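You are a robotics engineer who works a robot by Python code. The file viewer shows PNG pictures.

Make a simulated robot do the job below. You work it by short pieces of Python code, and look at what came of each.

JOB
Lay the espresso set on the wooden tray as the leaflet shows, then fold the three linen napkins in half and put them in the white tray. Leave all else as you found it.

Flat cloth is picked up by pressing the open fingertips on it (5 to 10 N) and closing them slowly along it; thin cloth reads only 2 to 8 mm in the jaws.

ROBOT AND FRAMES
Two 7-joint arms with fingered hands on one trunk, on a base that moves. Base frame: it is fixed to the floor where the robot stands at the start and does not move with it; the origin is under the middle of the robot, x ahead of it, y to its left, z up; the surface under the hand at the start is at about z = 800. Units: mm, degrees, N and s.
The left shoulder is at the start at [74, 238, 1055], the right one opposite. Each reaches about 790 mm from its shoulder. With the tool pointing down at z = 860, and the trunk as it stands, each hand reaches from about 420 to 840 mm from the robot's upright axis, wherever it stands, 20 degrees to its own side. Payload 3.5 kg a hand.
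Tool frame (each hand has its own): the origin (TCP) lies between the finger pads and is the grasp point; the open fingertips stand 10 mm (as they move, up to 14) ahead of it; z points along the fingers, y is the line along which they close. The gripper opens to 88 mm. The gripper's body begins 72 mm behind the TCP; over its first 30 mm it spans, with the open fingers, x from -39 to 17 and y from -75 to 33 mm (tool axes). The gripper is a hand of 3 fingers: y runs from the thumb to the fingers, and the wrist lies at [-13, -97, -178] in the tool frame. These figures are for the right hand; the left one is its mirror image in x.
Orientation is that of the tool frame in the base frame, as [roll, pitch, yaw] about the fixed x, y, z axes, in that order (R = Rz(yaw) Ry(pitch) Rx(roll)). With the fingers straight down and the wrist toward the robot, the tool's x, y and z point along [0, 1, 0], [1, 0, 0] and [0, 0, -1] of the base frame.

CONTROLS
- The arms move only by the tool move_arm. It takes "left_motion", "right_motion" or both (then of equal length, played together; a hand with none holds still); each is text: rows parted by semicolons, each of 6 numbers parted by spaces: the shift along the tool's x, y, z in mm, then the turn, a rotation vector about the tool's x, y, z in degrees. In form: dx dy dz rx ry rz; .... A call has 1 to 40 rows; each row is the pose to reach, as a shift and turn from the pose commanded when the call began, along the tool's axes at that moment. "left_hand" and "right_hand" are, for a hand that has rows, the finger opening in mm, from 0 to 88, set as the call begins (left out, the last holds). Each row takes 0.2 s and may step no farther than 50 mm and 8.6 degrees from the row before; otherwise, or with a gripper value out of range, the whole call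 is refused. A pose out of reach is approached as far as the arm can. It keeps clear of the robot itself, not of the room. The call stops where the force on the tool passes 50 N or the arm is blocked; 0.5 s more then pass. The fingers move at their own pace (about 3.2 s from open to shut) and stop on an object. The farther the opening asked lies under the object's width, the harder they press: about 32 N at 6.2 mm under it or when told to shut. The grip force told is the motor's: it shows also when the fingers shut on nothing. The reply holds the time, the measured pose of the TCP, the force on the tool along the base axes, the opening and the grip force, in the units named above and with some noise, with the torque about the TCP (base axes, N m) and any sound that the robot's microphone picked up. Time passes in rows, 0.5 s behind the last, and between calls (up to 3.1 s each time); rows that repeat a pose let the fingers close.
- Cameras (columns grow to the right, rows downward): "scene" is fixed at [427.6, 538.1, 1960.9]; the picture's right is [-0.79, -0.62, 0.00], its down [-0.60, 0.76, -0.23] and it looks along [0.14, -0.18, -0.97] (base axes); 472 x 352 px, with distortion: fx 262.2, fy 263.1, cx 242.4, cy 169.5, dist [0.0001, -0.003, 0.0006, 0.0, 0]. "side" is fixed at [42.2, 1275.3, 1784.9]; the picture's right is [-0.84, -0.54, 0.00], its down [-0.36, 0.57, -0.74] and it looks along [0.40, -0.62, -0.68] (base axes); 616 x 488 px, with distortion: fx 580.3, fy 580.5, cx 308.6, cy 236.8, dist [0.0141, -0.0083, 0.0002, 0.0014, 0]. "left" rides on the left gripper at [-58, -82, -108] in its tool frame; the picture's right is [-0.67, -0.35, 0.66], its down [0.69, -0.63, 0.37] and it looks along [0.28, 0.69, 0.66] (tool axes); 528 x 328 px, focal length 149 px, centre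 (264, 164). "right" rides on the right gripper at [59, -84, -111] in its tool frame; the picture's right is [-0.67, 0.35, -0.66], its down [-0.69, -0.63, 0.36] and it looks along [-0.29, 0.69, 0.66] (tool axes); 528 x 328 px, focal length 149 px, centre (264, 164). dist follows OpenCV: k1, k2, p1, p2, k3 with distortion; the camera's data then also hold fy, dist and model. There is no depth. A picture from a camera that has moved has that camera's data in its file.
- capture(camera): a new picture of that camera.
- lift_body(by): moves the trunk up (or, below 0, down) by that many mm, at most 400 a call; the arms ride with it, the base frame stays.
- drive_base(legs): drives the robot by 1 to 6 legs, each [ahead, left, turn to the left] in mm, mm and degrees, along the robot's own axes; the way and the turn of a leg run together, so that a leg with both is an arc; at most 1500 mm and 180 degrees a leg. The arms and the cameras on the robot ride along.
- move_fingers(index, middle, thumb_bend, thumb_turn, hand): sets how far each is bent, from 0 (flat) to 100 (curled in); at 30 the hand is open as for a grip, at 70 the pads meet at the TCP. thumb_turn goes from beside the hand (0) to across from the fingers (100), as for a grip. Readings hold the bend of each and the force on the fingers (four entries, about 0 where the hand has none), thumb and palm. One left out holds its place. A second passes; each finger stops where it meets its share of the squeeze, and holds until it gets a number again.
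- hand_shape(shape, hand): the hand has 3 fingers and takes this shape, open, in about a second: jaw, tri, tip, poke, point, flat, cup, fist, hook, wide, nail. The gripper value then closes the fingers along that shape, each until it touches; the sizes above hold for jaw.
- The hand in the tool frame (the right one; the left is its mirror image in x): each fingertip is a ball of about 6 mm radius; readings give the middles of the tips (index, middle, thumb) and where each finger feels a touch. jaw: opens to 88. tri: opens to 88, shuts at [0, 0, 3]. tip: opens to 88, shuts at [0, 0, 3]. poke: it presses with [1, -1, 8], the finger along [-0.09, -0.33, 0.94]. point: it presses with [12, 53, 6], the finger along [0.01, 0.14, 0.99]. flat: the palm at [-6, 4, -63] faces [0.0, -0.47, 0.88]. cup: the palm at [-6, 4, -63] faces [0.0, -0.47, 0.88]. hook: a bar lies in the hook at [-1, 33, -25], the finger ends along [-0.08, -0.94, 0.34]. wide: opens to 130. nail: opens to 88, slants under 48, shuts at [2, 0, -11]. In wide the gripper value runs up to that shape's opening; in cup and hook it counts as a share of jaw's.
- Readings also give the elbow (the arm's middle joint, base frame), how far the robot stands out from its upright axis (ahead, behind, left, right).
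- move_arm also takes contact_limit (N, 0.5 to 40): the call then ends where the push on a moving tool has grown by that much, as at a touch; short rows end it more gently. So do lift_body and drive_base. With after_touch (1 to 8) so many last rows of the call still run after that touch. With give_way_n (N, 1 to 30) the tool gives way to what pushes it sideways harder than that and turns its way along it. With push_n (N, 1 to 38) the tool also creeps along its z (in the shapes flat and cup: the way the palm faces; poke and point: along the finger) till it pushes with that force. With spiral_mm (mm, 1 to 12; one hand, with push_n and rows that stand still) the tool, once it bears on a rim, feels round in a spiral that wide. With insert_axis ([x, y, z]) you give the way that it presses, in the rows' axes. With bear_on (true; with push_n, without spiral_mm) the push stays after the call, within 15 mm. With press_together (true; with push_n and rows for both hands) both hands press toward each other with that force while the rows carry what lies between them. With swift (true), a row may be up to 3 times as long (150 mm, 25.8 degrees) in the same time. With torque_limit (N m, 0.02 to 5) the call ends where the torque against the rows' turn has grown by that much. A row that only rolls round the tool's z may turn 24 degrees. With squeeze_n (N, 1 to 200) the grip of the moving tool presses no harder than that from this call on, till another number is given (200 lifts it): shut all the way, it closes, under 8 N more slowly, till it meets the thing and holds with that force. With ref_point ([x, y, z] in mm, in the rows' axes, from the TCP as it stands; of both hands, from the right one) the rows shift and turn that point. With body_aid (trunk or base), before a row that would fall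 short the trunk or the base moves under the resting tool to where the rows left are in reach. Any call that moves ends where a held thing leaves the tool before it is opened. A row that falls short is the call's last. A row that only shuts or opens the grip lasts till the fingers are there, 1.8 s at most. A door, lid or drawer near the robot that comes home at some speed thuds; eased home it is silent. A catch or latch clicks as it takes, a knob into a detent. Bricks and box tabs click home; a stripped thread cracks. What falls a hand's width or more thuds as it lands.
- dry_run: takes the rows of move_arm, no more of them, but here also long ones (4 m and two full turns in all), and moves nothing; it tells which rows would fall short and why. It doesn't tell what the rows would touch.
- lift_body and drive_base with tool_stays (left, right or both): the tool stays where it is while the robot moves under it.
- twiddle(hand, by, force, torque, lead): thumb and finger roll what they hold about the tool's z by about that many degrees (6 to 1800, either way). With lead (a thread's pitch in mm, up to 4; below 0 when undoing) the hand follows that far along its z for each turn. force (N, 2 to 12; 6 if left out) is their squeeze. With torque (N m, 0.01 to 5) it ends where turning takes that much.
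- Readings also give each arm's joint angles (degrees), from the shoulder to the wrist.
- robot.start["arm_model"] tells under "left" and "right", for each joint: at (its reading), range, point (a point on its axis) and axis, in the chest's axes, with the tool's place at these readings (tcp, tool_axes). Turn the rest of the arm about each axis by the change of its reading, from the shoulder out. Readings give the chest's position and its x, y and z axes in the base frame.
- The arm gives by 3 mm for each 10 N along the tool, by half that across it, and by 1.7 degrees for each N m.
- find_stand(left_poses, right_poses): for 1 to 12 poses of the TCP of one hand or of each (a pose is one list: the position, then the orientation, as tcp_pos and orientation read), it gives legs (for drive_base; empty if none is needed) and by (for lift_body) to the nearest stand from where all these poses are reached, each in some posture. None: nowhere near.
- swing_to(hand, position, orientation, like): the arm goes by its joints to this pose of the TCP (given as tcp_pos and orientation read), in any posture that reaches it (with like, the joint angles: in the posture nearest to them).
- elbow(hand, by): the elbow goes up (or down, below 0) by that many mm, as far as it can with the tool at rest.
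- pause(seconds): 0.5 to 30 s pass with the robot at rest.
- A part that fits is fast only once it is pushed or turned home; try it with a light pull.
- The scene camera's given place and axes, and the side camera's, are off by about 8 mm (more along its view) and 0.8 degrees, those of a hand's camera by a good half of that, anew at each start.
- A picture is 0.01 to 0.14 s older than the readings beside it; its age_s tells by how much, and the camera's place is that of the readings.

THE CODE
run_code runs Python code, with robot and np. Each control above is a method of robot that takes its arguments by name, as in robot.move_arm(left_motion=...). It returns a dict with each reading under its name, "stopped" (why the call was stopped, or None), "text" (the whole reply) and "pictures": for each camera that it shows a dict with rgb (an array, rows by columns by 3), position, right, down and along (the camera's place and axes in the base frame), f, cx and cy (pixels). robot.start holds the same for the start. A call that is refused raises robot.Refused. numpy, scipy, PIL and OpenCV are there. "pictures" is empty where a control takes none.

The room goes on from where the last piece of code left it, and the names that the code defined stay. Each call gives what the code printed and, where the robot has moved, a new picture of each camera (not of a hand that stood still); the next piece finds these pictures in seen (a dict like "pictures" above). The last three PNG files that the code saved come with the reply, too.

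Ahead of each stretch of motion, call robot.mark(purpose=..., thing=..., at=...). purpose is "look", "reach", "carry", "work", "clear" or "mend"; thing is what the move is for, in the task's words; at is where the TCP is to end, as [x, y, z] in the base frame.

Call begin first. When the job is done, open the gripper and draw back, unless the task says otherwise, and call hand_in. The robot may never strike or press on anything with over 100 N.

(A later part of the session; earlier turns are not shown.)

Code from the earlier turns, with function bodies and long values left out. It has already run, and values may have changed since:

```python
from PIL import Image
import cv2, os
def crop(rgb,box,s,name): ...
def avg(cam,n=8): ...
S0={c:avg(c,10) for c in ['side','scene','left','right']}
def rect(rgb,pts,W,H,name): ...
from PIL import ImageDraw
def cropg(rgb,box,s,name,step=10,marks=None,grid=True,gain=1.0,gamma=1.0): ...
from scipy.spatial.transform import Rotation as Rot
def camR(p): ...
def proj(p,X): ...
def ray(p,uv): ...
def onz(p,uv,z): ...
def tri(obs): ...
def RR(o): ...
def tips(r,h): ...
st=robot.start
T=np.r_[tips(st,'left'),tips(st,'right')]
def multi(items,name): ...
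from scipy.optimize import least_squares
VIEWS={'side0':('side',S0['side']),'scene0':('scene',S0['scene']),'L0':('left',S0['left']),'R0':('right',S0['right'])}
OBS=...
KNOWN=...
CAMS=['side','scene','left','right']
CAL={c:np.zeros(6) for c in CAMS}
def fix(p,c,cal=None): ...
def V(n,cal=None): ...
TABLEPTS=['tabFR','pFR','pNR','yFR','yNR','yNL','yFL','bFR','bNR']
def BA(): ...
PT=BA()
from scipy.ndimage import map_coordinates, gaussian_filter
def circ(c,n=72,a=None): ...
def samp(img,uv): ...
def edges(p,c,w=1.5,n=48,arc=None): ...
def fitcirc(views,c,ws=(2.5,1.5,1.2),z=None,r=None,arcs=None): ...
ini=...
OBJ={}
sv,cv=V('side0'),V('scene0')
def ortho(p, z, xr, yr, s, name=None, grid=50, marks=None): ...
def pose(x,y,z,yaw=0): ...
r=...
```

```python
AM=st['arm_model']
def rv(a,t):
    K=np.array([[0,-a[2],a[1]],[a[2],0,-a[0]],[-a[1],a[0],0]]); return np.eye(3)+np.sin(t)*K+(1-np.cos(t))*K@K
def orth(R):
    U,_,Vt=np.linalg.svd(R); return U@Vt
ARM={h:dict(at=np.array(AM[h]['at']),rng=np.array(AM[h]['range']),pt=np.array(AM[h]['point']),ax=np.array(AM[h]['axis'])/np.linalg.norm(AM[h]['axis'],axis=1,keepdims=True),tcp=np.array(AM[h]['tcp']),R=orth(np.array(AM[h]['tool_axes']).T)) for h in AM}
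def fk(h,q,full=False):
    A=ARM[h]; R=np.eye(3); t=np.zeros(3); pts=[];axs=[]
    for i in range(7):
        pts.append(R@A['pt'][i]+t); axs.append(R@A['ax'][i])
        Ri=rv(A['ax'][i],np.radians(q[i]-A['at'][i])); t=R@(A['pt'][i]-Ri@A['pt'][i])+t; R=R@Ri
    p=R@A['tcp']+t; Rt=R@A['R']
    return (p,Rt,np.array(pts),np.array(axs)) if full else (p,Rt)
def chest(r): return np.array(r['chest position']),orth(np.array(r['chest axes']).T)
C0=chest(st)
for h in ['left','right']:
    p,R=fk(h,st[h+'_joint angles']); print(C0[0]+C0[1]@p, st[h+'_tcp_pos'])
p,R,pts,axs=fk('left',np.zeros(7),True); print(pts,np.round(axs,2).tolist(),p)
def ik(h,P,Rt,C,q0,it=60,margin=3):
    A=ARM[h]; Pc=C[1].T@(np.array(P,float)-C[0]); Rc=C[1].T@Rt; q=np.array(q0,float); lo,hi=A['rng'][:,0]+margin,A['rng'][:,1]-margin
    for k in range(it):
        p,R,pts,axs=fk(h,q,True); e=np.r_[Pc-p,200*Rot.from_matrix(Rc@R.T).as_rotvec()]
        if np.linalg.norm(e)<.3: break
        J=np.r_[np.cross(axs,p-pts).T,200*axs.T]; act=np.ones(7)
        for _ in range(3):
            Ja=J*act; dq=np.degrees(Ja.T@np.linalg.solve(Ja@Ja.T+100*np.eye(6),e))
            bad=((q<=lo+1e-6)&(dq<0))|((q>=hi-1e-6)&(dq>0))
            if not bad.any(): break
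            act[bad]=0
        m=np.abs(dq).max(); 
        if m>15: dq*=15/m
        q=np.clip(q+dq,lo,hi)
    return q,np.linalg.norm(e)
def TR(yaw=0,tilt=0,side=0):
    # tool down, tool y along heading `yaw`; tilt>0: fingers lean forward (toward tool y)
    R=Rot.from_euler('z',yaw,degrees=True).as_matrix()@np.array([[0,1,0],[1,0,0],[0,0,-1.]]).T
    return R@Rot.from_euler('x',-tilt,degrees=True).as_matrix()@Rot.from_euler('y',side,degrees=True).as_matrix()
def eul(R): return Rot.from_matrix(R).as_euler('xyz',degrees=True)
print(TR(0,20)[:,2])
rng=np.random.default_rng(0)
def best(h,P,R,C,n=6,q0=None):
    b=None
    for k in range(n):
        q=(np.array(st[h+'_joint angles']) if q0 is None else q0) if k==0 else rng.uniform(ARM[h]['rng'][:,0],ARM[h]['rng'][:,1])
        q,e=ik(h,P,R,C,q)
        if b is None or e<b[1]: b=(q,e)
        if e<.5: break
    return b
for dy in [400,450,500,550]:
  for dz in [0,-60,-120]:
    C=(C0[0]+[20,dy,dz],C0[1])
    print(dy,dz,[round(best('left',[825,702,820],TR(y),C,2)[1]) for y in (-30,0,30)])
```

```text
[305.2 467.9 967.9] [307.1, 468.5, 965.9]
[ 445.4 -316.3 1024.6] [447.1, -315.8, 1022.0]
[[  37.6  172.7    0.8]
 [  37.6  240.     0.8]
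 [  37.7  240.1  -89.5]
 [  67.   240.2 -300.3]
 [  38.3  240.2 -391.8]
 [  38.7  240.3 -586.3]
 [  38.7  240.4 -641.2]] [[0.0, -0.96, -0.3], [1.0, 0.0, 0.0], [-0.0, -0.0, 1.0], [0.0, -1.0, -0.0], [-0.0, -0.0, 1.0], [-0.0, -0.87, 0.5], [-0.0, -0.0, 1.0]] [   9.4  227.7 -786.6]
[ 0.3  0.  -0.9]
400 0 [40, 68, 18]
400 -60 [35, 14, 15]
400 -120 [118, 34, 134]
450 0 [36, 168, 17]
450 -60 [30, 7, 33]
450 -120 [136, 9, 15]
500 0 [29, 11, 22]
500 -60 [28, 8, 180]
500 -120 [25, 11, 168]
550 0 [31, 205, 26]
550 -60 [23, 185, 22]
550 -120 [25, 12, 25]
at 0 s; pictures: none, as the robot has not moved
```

```python
CMD={h:(np.array(st[h+'_tcp_pos'],float),RR(st[h+'_orientation'])) for h in ['left','right']}
CMD['left']=(CMD['left'][0],TR(0)); CMD['right']=(CMD['right'][0],TR(0))
def rowsof(h,poses,base=None):
    P0,R0=CMD[h] if base is None else base
    return '; '.join(' '.join('%.2f'%v for v in np.r_[R0.T@(np.array(P,float)-P0),Rot.from_matrix(R0.T@R).as_rotvec(degrees=True)]) for P,R in poses)
for x in [740,760,780,800,830,860,900]:
    r=robot.dry_run(left_motion=rowsof('left',[([500,350,950],TR(0)),([x,250,820],TR(0))])); print(x,r['text'])
for x in [420,380,350,320,290]:
    r=robot.dry_run(left_motion=rowsof('left',[([500,350,950],TR(0)),([x,230,830],TR(0))])); print(x,r['text'])
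print(r)
```

```text
740 every row is in reach
left fingertips at the last pose, as now bent (base frame): [[788.0, 244.0, 819.0], [789.0, 258.0, 818.0], [689.0, 249.0, 820.0]]
760 every row is in reach
left fingertips at the last pose, as now bent (base frame): [[808.0, 244.0, 819.0], [809.0, 258.0, 818.0], [709.0, 249.0, 820.0]]
780 every row is in reach
left fingertips at the last pose, as now bent (base frame): [[828.0, 244.0, 819.0], [829.0, 258.0, 818.0], [729.0, 249.0, 820.0]]
800 left hand would fall short: row 2 (row 2: the arm is stretched; short by 5.0 mm and 0.0 degrees; the last pose is in reach with the trunk moved by -100.0 mm; with body_aid the robot looks for a place from which the rows are in reach)
left fingertips at the last pose, as now bent (base frame): [[848.0, 244.0, 819.0], [849.0, 258.0, 818.0], [749.0, 249.0, 820.0]]
830 left hand would fall short: row 2 (row 2: the arm is stretched; short by 38.0 mm and 0.0 degrees; the last pose is in reach with the trunk moved by -100.0 mm; with body_aid the robot looks for a place from which the rows are in reach)
left fingertips at the last pose, as now bent (base frame): [[878.0, 244.0, 819.0], [879.0, 258.0, 818.0], [779.0, 249.0, 820.0]]
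860 left hand would fall short: row 2 (row 2: the arm is stretched; short by 70.0 mm and 0.0 degrees; no clear posture reaches the last pose from here; it does with the base 200.0 mm ahead and 0.0 to the left; with body_aid the robot looks for a place from which the rows are in reach)
left fingertips at the last pose, as now bent (base frame): [[908.0, 244.0, 819.0], [909.0, 258.0, 818.0], [809.0, 249.0, 820.0]]
900 left hand would fall short: row 2 (row 2: the arm is stretched; short by 112.0 mm and 0.0 degrees; no clear posture reaches the last pose from here; it does with the base 200.0 mm ahead and 0.0 to the left; with body_aid the robot looks for a place from which the rows are in reach)
left fingertips at the last pose, as now bent (base frame): [[948.0, 244.0, 819.0], [949.0, 258.0, 818.0], [849.0, 249.0, 820.0]]
420 every row is in reach
left fingertips at the last pose, as now bent (base frame): [[468.0, 225.0, 829.0], [469.0, 239.0, 828.0], [369.0, 230.0, 830.0]]
380 left hand would fall short: row 2 (row 2: joint 1, 4 at its end (1 is at the shoulder); short by 41.0 mm and 0.0 degrees; the last pose is in reach with the trunk moved by 50.0 mm; with body_aid the robot looks for a place from which the rows are in reach)
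left fingertips at the last pose, as now bent (base frame): [[428.0, 225.0, 829.0], [429.0, 239.0, 828.0], [329.0, 230.0, 830.0]]
350 left hand would fall short: row 2 (row 2: joint 1, 4 at its end (1 is at the shoulder); short by 79.0 mm and 0.0 degrees; the last pose is in reach with the trunk moved by 100.0 mm; with body_aid the robot looks for a place from which the rows are in reach)
left fingertips at the last pose, as now bent (base frame): [[398.0, 225.0, 829.0], [399.0, 239.0, 828.0], [299.0, 230.0, 830.0]]
320 left hand would fall short: row 2 (row 2: joint 1, 4 at its end (1 is at the shoulder); short by 110.0 mm and 0.0 degrees; the last pose is in reach with the trunk moved by 150.0 mm; with body_aid the robot looks for a place from which the rows are in reach)
left fingertips at the last pose, as now bent (base frame): [[368.0, 225.0, 829.0], [369.0, 239.0, 828.0], [269.0, 230.0, 830.0]]
290 left hand would fall short: row 2 (row 2: joint 4 at its end (1 is at the shoulder); short by 139.0 mm and 0.0 degrees; the last pose is in reach with the trunk moved by 150.0 mm; with body_aid the robot looks for a place from which the rows are in reach)
left fingertips at the last pose, as now bent (base frame): [[338.0, 225.0, 829.0], [339.0, 239.0, 828.0], [239.0, 230.0, 830.0]]
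{'stopped': None, 'text': 'left hand would fall short: row 2 (row 2: joint 4 at its end (1 is at the shoulder); short by 139.0 mm and 0.0 degrees; the last pose is in reach with the trunk moved by 150.0 mm; with body_aid the robot looks for a place from which the rows are in reach)\nleft fingertips at the last pose, as now bent (base frame): [[338.0, 225.0, 829.0], [339.0, 239.0, 828.0], [239.0, 230.0, 830.0]]', 'left hand would fall short': 'row 2 (row 2: joint 4 at its end (1 is at the shoulder); short by 139.0 mm and 0.0 degrees; the last pose is in reach with the trunk moved by 150.0 mm; with body_aid the robot looks for a place from which the rows are in reach)', 'left fingertips at the last pose, as now bent (base frame)': [[338.0, 225.0, 829.0], [339.0, 239.0, 828.0], [239.0, 230.0, 830.0]], 'pictures': {}}
at 0 s; pictures: scene, side
```

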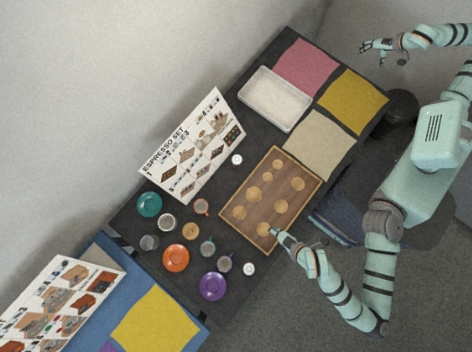

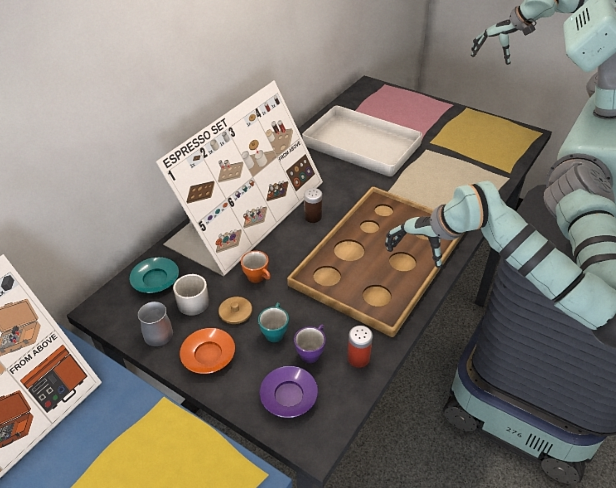

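```python
import time
def vdry(h,poses,stand):
    Rz=Rot.from_euler('z',-stand[2],degrees=True).as_matrix()
    pp=[(Rz@(np.array(P,float)-[stand[0],stand[1],0]),Rz@R) for P,R in poses]
    try:
        r=robot.dry_run(**{h+'_motion':rowsof(h,pp)}); return r['text'].split('\n')[0]
    except robot.Refused as e: return 'REF '+str(e)
def pp(a,ya,b,yb,up=940): return [((a[0],a[1],up),TR(ya)),(a,TR(ya)),((a[0],a[1],up),TR(ya)),((b[0],b[1],up),TR(yb)),(b,TR(yb)),((b[0],b[1],up),TR(yb))]
for stand in [(15,420,0),(15,370,0)]:
    print(stand)
    print('jug',vdry('left',pp((711,814,852),5,(496,490,860),-20),stand))
    print('bowl',vdry('left',pp((707,708,835),0,(496,389,843),-30),stand))
    print('lid',vdry('left',pp((612,679,820),0,(496,389,880),-30),stand))
    print('dark',vdry('right',pp((640,323,855),15,(495,290,863),15),stand))
    print('red',vdry('right',pp((330,639,855),60,(494,215,863),15),stand))
    print('teal',vdry('left',pp((825,702,820),0,(372,356,830),-45),stand))
    print('or',vdry('left',pp((589,798,820),0,(373,481,830),-50),stand))
    print('pur',vdry('left',pp((400,787,820),-25,(371,231,830),-50),stand))
    print('cpur',vdry('left',pp((416,687,840),-35,(371,231,855),-35),stand))
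    print('cteal',vdry('left',pp((506,684,840),-10,(372,356,855),-30),stand))
    print('cor',vdry('left',pp((638,570,840),-75,(373,481,855),29),stand))
    print('cor2',vdry('left',pp((638,570,840),-104,(373,481,855),0),stand))
```

```text
(15, 420, 0)
jug every row is in reach
bowl every row is in reach
lid every row is in reach
dark every row is in reach
red every row is in reach
teal left hand would fall short: row 1, 2, 3 (row 1: the arm is stretched; short by 18.0 mm and 0.0 degrees; another posture of the arm reaches the last pose; with body_aid the robot looks for a place from which the rows are in reach)
or left hand would fall short: row 5, 6 (row 5: joint 1, 2 at its end (1 is at the shoulder); short by 49.0 mm and 0.0 degrees; another posture of the arm reaches the last pose; with body_aid the robot looks for a place from which the rows are in reach)
pur left hand would fall short: row 4, 5, 6 (row 4: joint 2 at its end (1 is at the shoulder); short by 245.0 mm and 10.0 degrees; another posture of the arm reaches the last pose; with body_aid the robot looks for a place from which the rows are in reach)
cpur left hand would fall short: row 4, 5, 6 (row 4: joint 2 at its end (1 is at the shoulder); short by 252.0 mm and 0.0 degrees; another posture of the arm reaches the last pose; with body_aid the robot looks for a place from which the rows are in reach)
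cteal every row is in reach
cor left hand would fall short: row 5 (row 5: the arm would meet the robot's body; short by 28.0 mm and 0.0 degrees; another posture of the arm reaches the last pose; with body_aid the robot looks for a place from which the rows are in reach)
cor2 left hand would fall short: row 4, 5, 6 (row 4: joint 4, 6 at its end (1 is at the shoulder); short by 33.0 mm and 12.0 degrees; the last pose is in reach with the trunk moved by 50.0 mm; with body_aid the robot looks for a place from which the rows are in reach)
(15, 370, 0)
jug every row is in reach
bowl every row is in reach
lid every row is in reach
dark every row is in reach
red every row is in reach
teal left hand would fall short: row 1, 2, 3 (row 1: the arm is stretched; short by 25.0 mm and 0.0 degrees; another posture of the arm reaches the last pose; with body_aid the robot looks for a place from which the rows are in reach)
or every row is in reach
pur left hand would fall short: row 4, 5, 6 (row 4: joint 2 at its end (1 is at the shoulder); short by 193.0 mm and 8.0 degrees; another posture of the arm reaches the last pose; with body_aid the robot looks for a place from which the rows are in reach)
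cpur left hand would fall short: row 4, 5, 6 (row 4: joint 2 at its end (1 is at the shoulder); short by 202.0 mm and 0.0 degrees; another posture of the arm reaches the last pose; with body_aid the robot looks for a place from which the rows are in reach)
cteal every row is in reach
cor left hand would fall short: row 4, 5, 6 (row 4: joint 4, 7 at its end (1 is at the shoulder); short by 55.0 mm and 20.0 degrees; the last pose is in reach with the trunk moved by 50.0 mm; with body_aid the robot looks for a place from which the rows are in reach)
cor2 left hand would fall short: row 4, 5, 6 (row 4: joint 4 at its end (1 is at the shoulder); short by 61.0 mm and 23.0 degrees; the last pose is in reach with the trunk moved by 150.0 mm; with body_aid the robot looks for a place from which the rows are in reach)
at 0 s; pictures: scene, side
```

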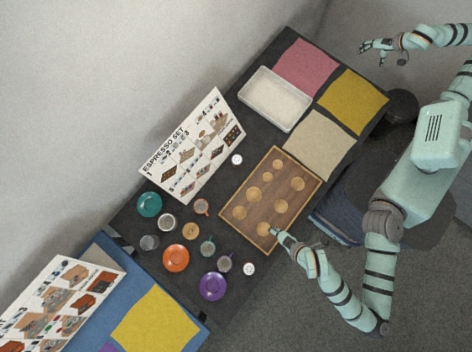

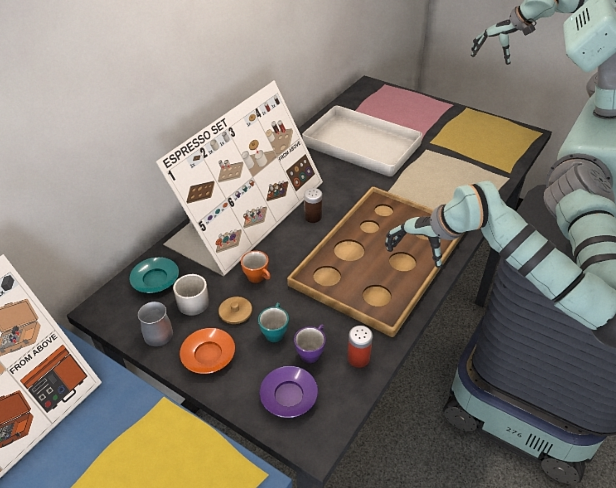

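```python
LAST=dict(st); LOG=[]
def upd(r):
    for k,v in r.items():
        if k not in('pictures','text'): LAST[k]=v
    LAST['stopped']=r.get('stopped'); LOG.append({k:v for k,v in r.items() if k!='pictures'}); return r
def cur(h): return np.array(LAST[h+'_tcp_pos'],float),RR(LAST[h+'_orientation'])
def sync(h=None):
    for g in ([h] if h else ['left','right']): CMD[g]=cur(g)
def show(h,r=None):
    r=LAST if r is None else r
    print(h,'t',r.get('clock'),'pos',r[h+'_tcp_pos'],'ori',r[h+'_orientation'],'F',r[h+'_force'],'gap',r[h+'_finger_gap'],'gF',r[h+'_finger_force'],'elbow',r[h+'_elbow'],'stop',r.get('stopped'))
robot.mark(purpose='reach',thing='milk jug',at=[711,814,930])
r=upd(robot.drive_base(legs=[[15,420,0]])); print(r['text'])
```

```text
clock: 2.7
left_tcp_pos: [316.7, 885.5, 966.7]
left_orientation: [-179.9, -0.2, 90.3]
left_force: [-0.1, 1.5, 0.1]
left_torque: [-0.22, 0.03, -0.07]
left_finger_gap: 87.6
left_finger_force: 0.0
left_shape: jaw
left_bend: [30.0, 30.0, 30.0, 97.0]
left_finger forces: [0.0, 0.0, 0.1, 0.1, 0.1, 0.0]
left_fingertips: [[-5.3, 48.7, 1.6], [8.9, 50.8, 2.9], [0.3, -50.1, 1.2]]
left_joint angles: [-48.2, 66.3, 81.7, 132.2, 120.1, -86.0, 36.9]
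left_elbow: [-51.0, 926.0, 1048.0]
right_tcp_pos: [461.6, 102.3, 1021.8]
right_orientation: [-179.9, -0.1, 90.4]
right_force: [-0.1, -0.3, -1.2]
right_torque: [-0.19, -0.11, -0.01]
right_finger_gap: 87.7
right_finger_force: 0.0
right_shape: jaw
right_bend: [30.0, 30.0, 30.0, 97.0]
right_finger forces: [0.1, 0.0, 0.1, 0.0, 0.0, 0.0]
right_fingertips: [[5.1, 49.5, 2.7], [-8.8, 50.6, 2.8], [0.0, -49.7, 1.3]]
right_joint angles: [73.6, 112.7, -34.9, 131.0, -110.5, 82.0, -153.3]
right_elbow: [150.0, -99.0, 1165.0]
trunk travel left (down, up): [-139.0, 316.0]
robot x, y, heading: [14.4, 416.1, 0.4]
stands out: [510.0, 240.0, 570.0, 590.0]
chest position: [63.0, 415.7, 1054.6]
chest axes: [[0.9654, 0.0069, -0.2606], [-0.0067, 1.0, 0.0015], [0.2606, 0.0003, 0.9655]]
at 3 s; pictures: scene, right, left, side
```

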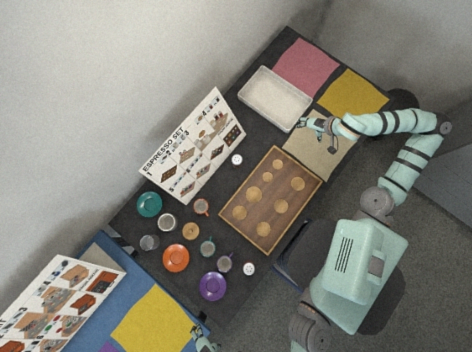

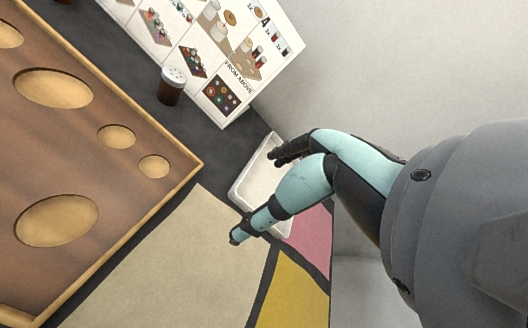

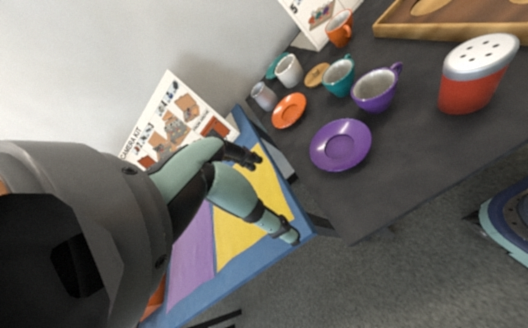

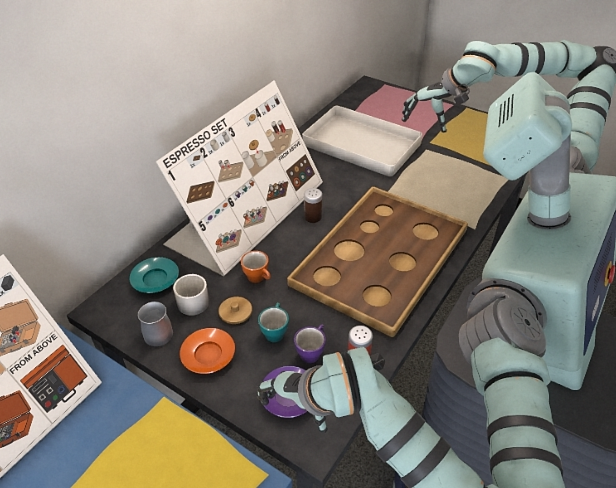

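```python
def grab(tag,cams=('side','scene','left','right'),n=5):
    for c in cams:
        nm={'left':'L','right':'R'}.get(c,c)+str(tag); VIEWS[nm]=(c,avg(c,n))
    STATE[tag]=dict(LAST)
STATE={0:dict(st)}
grab(1)
def over(v,box,s,name,extra=[],objs=None):
    p=V(v); mk=[]
    for n,c in OBJ.items():
        if objs is not None and n not in objs: continue
        if ((circ(c)-p['position'])@camR(p)[2]).min()>10: mk.append(proj(p,circ(c)))
    for e in extra: mk.append(proj(p,e))
    cropg(p['rgb'],box,s,name,marks=mk)
over('L1',(235,0,528,190),5,'a.png')
over('R1',(0,0,320,260),4.5,'b.png')
T1=np.r_[tips(LAST,'left'),tips(LAST,'right')]
multi([(V('side1')['rgb'],(250,370,340,440),8,dict(marks=proj(V('side1'),T1))),(V('side1')['rgb'],(390,75,480,145),8,dict(marks=proj(V('side1'),T1)))],'c.png')
```

```text
at 3 s; pictures: a.png, b.png, c.png
```

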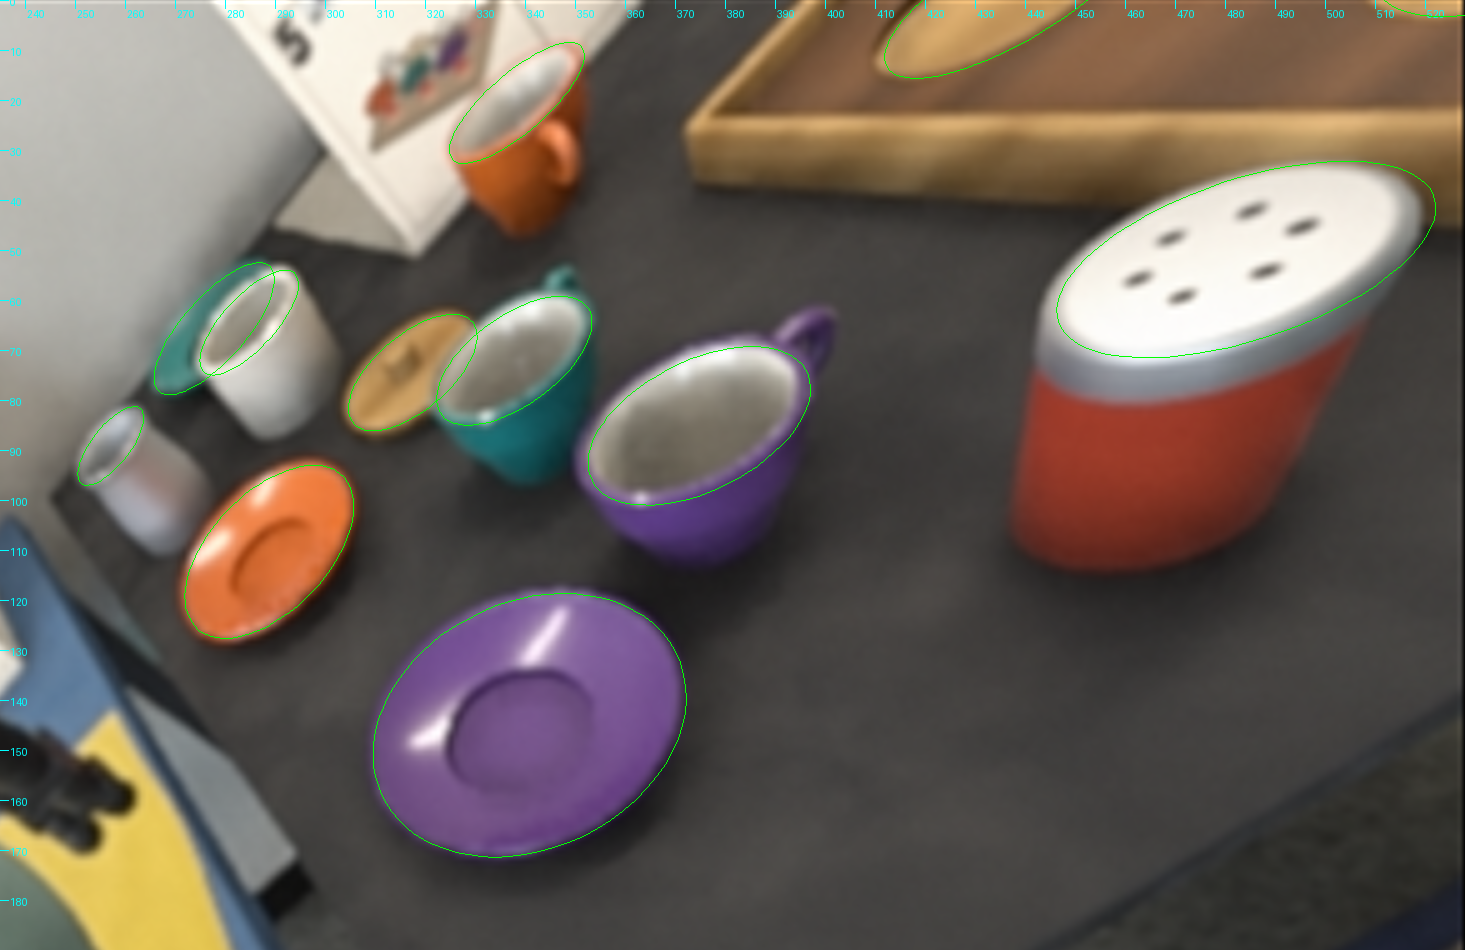

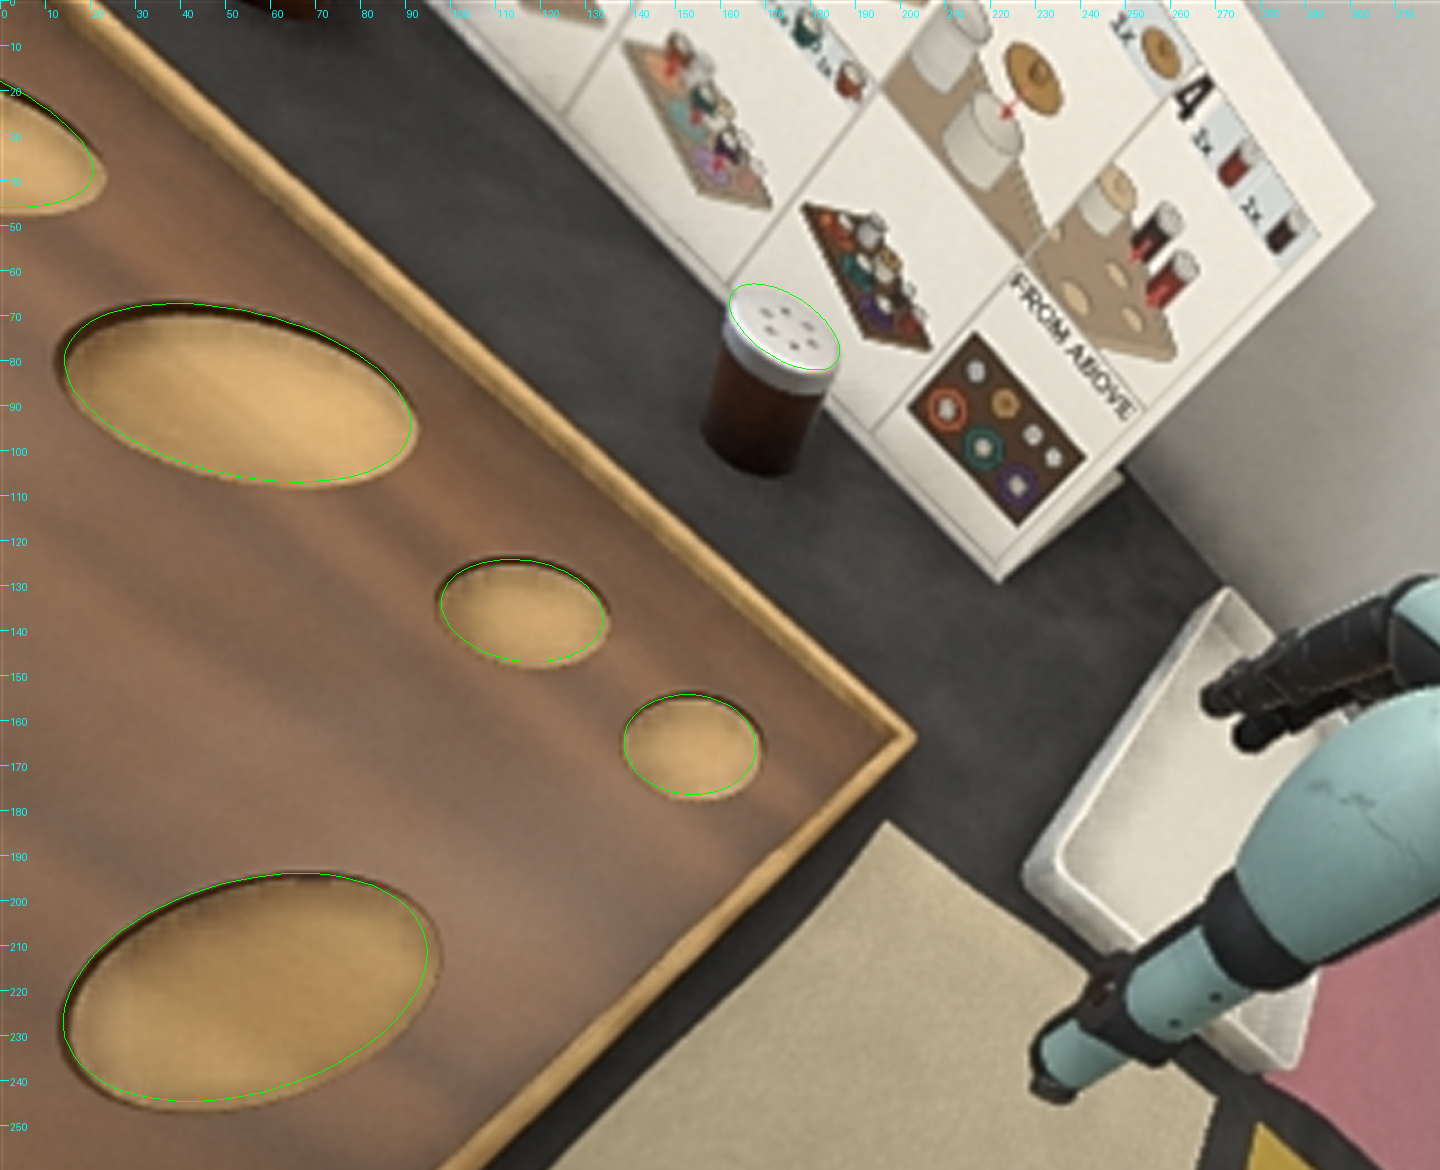

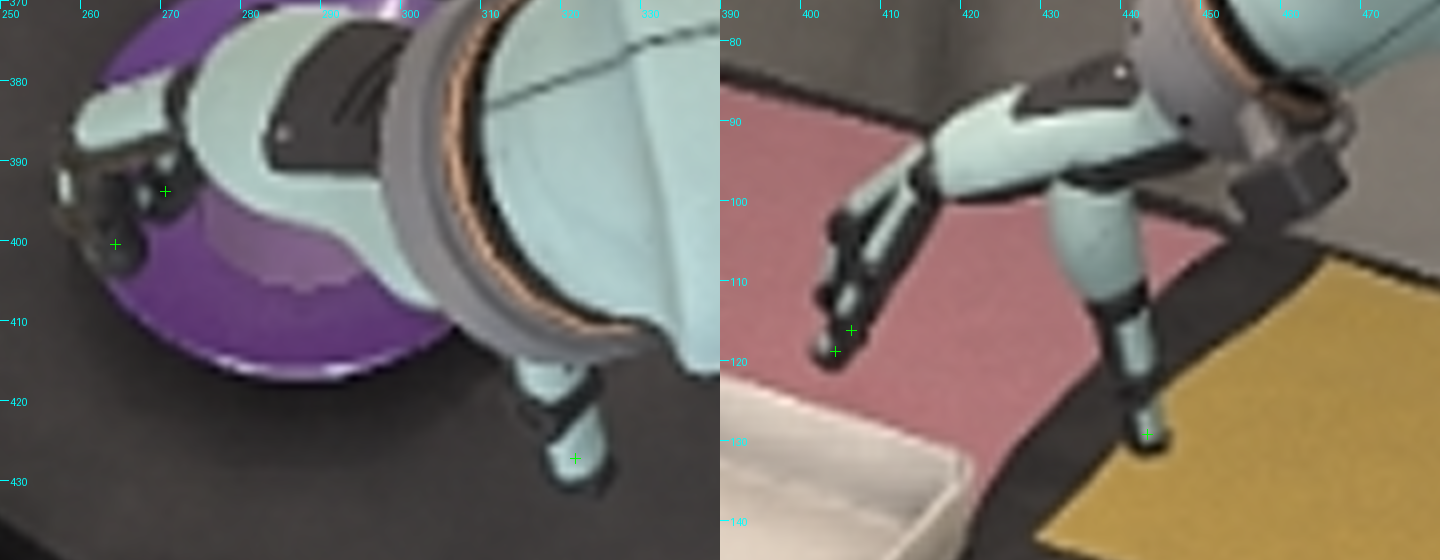

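```python
from scipy.ndimage import spline_filter
def avg(cam,n=5):
    L=[robot.capture(camera=cam)['pictures'][cam] for i in range(n)]
    q=dict(L[-1]); q['rgb']=np.mean([p['rgb'].astype(float) for p in L],0)
    for k in ['position','right','down','along']: q[k]=np.mean([p[k] for p in L],0)
    q['sd']=np.std([p['position'] for p in L],0)
    return q
grab(1,('left','right'),8); print(VIEWS['L1'][1]['sd'])
_SP={}
def samp(img,uv):
    key=id(img)
    if key not in _SP: _SP[key]=(img,[spline_filter(img[...,k].astype(float),3,mode='nearest') for k in range(3)])
    return np.stack([map_coordinates(c,[uv[...,1],uv[...,0]],order=3,mode='nearest',prefilter=False) for c in _SP[key][1]],-1)
def edges(p,c,w=1.5,n=48,arc=None,pol=0):
    a=np.linspace(0,2*np.pi,n,endpoint=False) if arc is None else np.radians(np.linspace(arc[0],arc[1],n))
    uv=proj(p,circ(c,a=a)); t=proj(p,circ(c,a=a+.01))-uv; t/=np.linalg.norm(t,axis=1,keepdims=True); nn=np.c_[t[:,1],-t[:,0]]
    cc=proj(p,c[:3])[0]; nn*=np.sign(((uv-cc)*nn).sum(1))[:,None]
    s=np.arange(-w-.5,w+.51,.1)
    v=samp(p['rgb'],uv[:,None]+s[None,:,None]*nn[:,None])
    d=v[:,10:]-v[:,:-10]
    g=np.linalg.norm(d,axis=2) if pol==0 else np.maximum(-pol*d.sum(2)/1.7,0)
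    ss=s[5:-5]; k=g.argmax(1)
    ok=(k>0)&(k<len(ss)-1)&(g.max(1)>6)&(uv[:,0]>3)&(uv[:,1]>3)&(uv[:,0]<p['rgb'].shape[1]-4)&(uv[:,1]<p['rgb'].shape[0]-4)
    return a[ok],(uv+ss[k][:,None]*nn)[ok],nn[ok]
HOLES=['h_red','h_dark','h_bowl','h_jug','h_pur','h_teal','h_or']
COBS={'h_red':['side0','scene0','L0','R1'],'h_dark':['side0','scene0','L0','R1'],'h_bowl':['side0','scene0','L0','R1'],'h_jug':['side0','scene0','L0','R1','L1'],
'h_pur':['side1','scene0','L0','R1'],'h_teal':['side0','scene0','L0'],'h_or':['side0','scene1','L0'],
's_teal':['side0','scene0'],'s_or':['side0','scene0','L1'],'s_pur':['side0','scene0','L1']}
OBS['redtop']['L1']=(235+1221/5,253/5)
OBS['darktop']['R1']=(790/4.5,329/4.5)
OBS['lBR']['R1']=(1000/4.5,583/4.5); OBS['lTR']['R1']=(1377/4.5,204/4.5); OBS['lBL']['L1']=(235+416/5,257/5)
OBS['bFL']={'scene0':(281.3,147.2),'R1':(886/4.5,820/4.5)}; OBS['bFR']['R1']=(1219/4.5,1097/4.5); OBS['yFL']['R1']=(1260/4.5,1121/4.5); TABLEPTS.append('bFL')
KNOWN+=[('side1',T1[2],(250+580/8,370+465/8),1.),('side1',T1[1],(250+118/8,370+250/8),1.),('side1',T1[5],(390+(1147-720)/8,75+436/8),.8),('side1',T1[3],(390+(831-720)/8,75+353/8),.8)]
DV={}; HD=[4.0]
def V(n,cal=None,dv=None):
    c,p=VIEWS[n]; cal=CAL if cal is None else cal; dv=DV if dv is None else dv
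    return fix(p,c,{c:cal[c]+dv.get(n,0)})
def cres(p,c,E,hole=None):
    a,e,nn=E; d=((proj(p,circ(c,a=a))-e)*nn).sum(1)
    if hole is not None:
        c2=np.array(c); c2[2]-=hole; d=np.minimum(d,((proj(p,circ(c2,a=a))-e)*nn).sum(1))
    return d
from scipy.sparse import lil_matrix
def BA2(w=2.,verbose=True):
    names=list(OBS); X0=np.array([tri([(V(v),uv) for v,uv in OBS[n].items()])[0] for n in names])
    cn=list(COBS); used=set(sum([list(o) for o in OBS.values()],[])+sum(COBS.values(),[])+[k[0] for k in KNOWN])
    hv=[v for v in VIEWS if VIEWS[v][0] in('left','right') and v in used]
    E={(n,v):edges(V(v),OBJ[n],w if VIEWS[v][0] in('side','scene') else w*1.5,n=32,pol=1) for n in cn for v in COBS[n]}
    i0=26; i1=i0+3*len(names); i2=i1+4*len(cn)
    def un(x): return {c:x[6*i:6*i+6] for i,c in enumerate(CAMS)},x[24],x[25],x[i0:i1].reshape(-1,3),x[i1:i2].reshape(-1,4),dict(zip(hv,x[i2:].reshape(-1,6)))
    def res(x):
        cal,zt,hd,X,Cc,dv=un(x); r=[]
        VV={v:V(v,cal,dv) for v in used}
        for n,Xp in zip(names,X):
            for v,uv in OBS[n].items(): r+=list((proj(VV[v],Xp)[0]-uv)/.4)
            if n in TABLEPTS: r.append((Xp[2]-zt-(0 if n.startswith('tab') else 1.5))/1)
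        for n,c in zip(cn,Cc):
            for v in COBS[n]:
                if len(E[n,v][0]): r+=list(cres(VV[v],c,E[n,v],hd if n in HOLES else None)/.6)
        hz=np.array([c[2] for n,c in zip(cn,Cc) if n in HOLES]); r+=list((hz-hz.mean())/.2)
        hz=np.array([c[2] for n,c in zip(cn,Cc) if n.startswith('s_')]); r+=list((hz-hz.mean())/.3)
        for v,Xp,uv,s in KNOWN: r+=list((proj(VV[v],Xp)[0]-uv)/s)
        for c in CAMS: r+=list(cal[c]/([5,5,10,.5,.5,.5] if c in('side','scene') else [3,3,8,.3,.3,.3]))
        for v in hv: r+=list(dv[v]/[.5,.5,.5,.07,.07,.07])
        r.append((zt-800)/10)
        return np.array(r)
    s=least_squares(res,np.r_[np.concatenate([CAL[c] for c in CAMS]),799,HD[0],X0.ravel(),np.concatenate([OBJ[n] for n in cn]),np.concatenate([DV.get(v,np.zeros(6)) for v in hv])],loss='soft_l1',max_nfev=12)
    cal,zt,hd,X,Cc,dv=un(s.x); CAL.update(cal); DV.update(dv); HD[0]=hd; PT.update(zip(names,X)); OBJ.update(zip(cn,Cc))
    if verbose:
        for c in CAMS: print(c,np.round(CAL[c],2).tolist())
        print('zt',zt,'hd',hd,'rms',np.sqrt(np.mean(s.fun**2)))
        for n in cn: print(n,OBJ[n])
        for v in hv: print(v,np.round(DV[v],2).tolist())
        for v,Xp,uv,s_ in KNOWN: print(v,proj(V(v),Xp)[0]-uv,end='; ')
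t=time.time(); BA2(2.,False); BA2(1.5); print(time.time()-t)
for n in ['redtop','darktop','knob','lBL','lBR']: print(n,PT[n])
```

```text
[0. 0. 0.]
side [4.54, 1.38, 4.78, 0.55, 0.32, -0.03]
scene [-1.65, -5.87, 2.43, 0.41, 0.35, -0.35]
left [-1.37, 0.67, -13.92, -0.29, -0.22, 0.13]
right [-0.63, 4.38, -3.02, 0.01, -0.14, -0.4]
zt 798.984906231977 hd 4.15709102239372 rms 0.35047311033078765
h_red [493.7 214.7 813.7  23.4]
h_dark [494.6 289.4 813.6  23.4]
h_bowl [495.8 389.2 813.6  36. ]
h_jug [497.  489.2 813.5  31. ]
h_pur [370.8 230.9 813.6  31. ]
h_teal [372.2 356.  813.6  30.8]
h_or [373.6 480.8 813.6  30.7]
s_teal [825.8 702.1 822.   55.1]
s_or [589.5 797.5 822.   55.3]
s_pur [400.1 787.2 822.1  55. ]
L0 [-0.05, 0.07, -0.1, -0.01, 0.0, 0.01]
R0 [-0.06, -0.02, -0.04, -0.0, -0.01, 0.0]
L1 [0.02, -0.05, 0.07, -0.0, -0.01, -0.0]
R1 [0.05, 0.09, 0.03, 0.0, -0.0, -0.02]
side0 [-0.1  0.3]; side0 [ 0.1 -0.4]; side0 [ 0.1 -0.3]; side0 [ 0.4 -0.1]; scene0 [0.3 0.3]; scene0 [-0.1 -0.3]; R0 [-0.6  0.1]; R0 [ 0.2 -0.5]; L0 [0.  0.2]; L0 [0.8 0.2]; side1 [-0.5 -0.4]; side1 [-0.1 -0.2]; side1 [-0. -0.]; side1 [0.5 0.1]; 20.586974382400513
redtop [330.7 638.8 879.8]
darktop [639.8 322.2 879.1]
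knob [612.3 678.5 825.5]
lBL [703.6 607.9 801.1]
lBR [694.3 186.6 802.9]
at 3 s; pictures: none, as the robot has not moved
```

```python
sv,cv=V('side0'),V('scene0')
for n in ['jug','bowl','lid','c_or','c_teal','c_pur']:
    OBJ[n],q=fitcirc([sv,cv,V('L1')],OBJ[n]+[.5,0,1.5,0],ws=(1.5,1.2)); print(n,OBJ[n],q)
OBJ['redtop']=np.r_[PT['redtop'],22]; OBJ['darktop']=np.r_[PT['darktop'],22]
def sil(p,xy,prof):
    # outline of a body of revolution
    out=[]
    m=np.zeros((p['rgb'].shape[0]*8,p['rgb'].shape[1]*8),np.uint8)
    for (z0,r0),(z1,r1) in zip(prof[:-1],prof[1:]):
        pts=np.r_[proj(p,circ([*xy,z0,r0])),proj(p,circ([*xy,z1,r1]))]*8
        cv2.fillConvexPoly(m,cv2.convexHull(np.round(pts).astype(np.int32)),1)
    c=cv2.findContours(m,cv2.RETR_EXTERNAL,cv2.CHAIN_APPROX_SIMPLE)[0]
    return [np.r_[k[:,0],k[:1,0]]/8 for k in c]
PROF={'jug':[(800,28),(806,29),(815,32),(828,32.5),(850,28),(866,25.5),(875,28)],
'bowl':[(800,33),(805,35),(858,36)],'cup':[(800,18),(806,19),(825,27),(856,31.5)],'shaker':[(800,21),(868,21),(868,22),(879,22)]}
def marks(p):
    return sil(p,OBJ['jug'][:2],PROF['jug'])+sil(p,OBJ['bowl'][:2],PROF['bowl'])+sum([sil(p,OBJ[n][:2],PROF['cup']) for n in ['c_or','c_teal','c_pur']],[])+sum([sil(p,OBJ[n][:2],PROF['shaker']) for n in ['redtop','darktop']],[])
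cropg(sv['rgb'],(125,245,385,375),6,'a.png',marks=marks(sv),gamma=.7)
p=V('L1'); cropg(p['rgb'],(240,0,528,130),5.4,'b.png',marks=marks(p),gamma=.7)
cropg(sv['rgb'],(125,265,265,355),11,'c.png',gamma=.7)
```

```text
jug [712.1 813.3 875.3  28.5] 0.19
bowl [707.  708.2 860.1  35.6] 0.25
lid [612.8 678.8 813.4  35.9] 0.1
c_or [638.6 569.9 855.2  30.7] 0.16
c_teal [507.1 684.2 854.8  29.9] 0.24
c_pur [417.  687.9 855.5  29.7] 0.29
at 3 s; pictures: a.png, b.png, c.png
```

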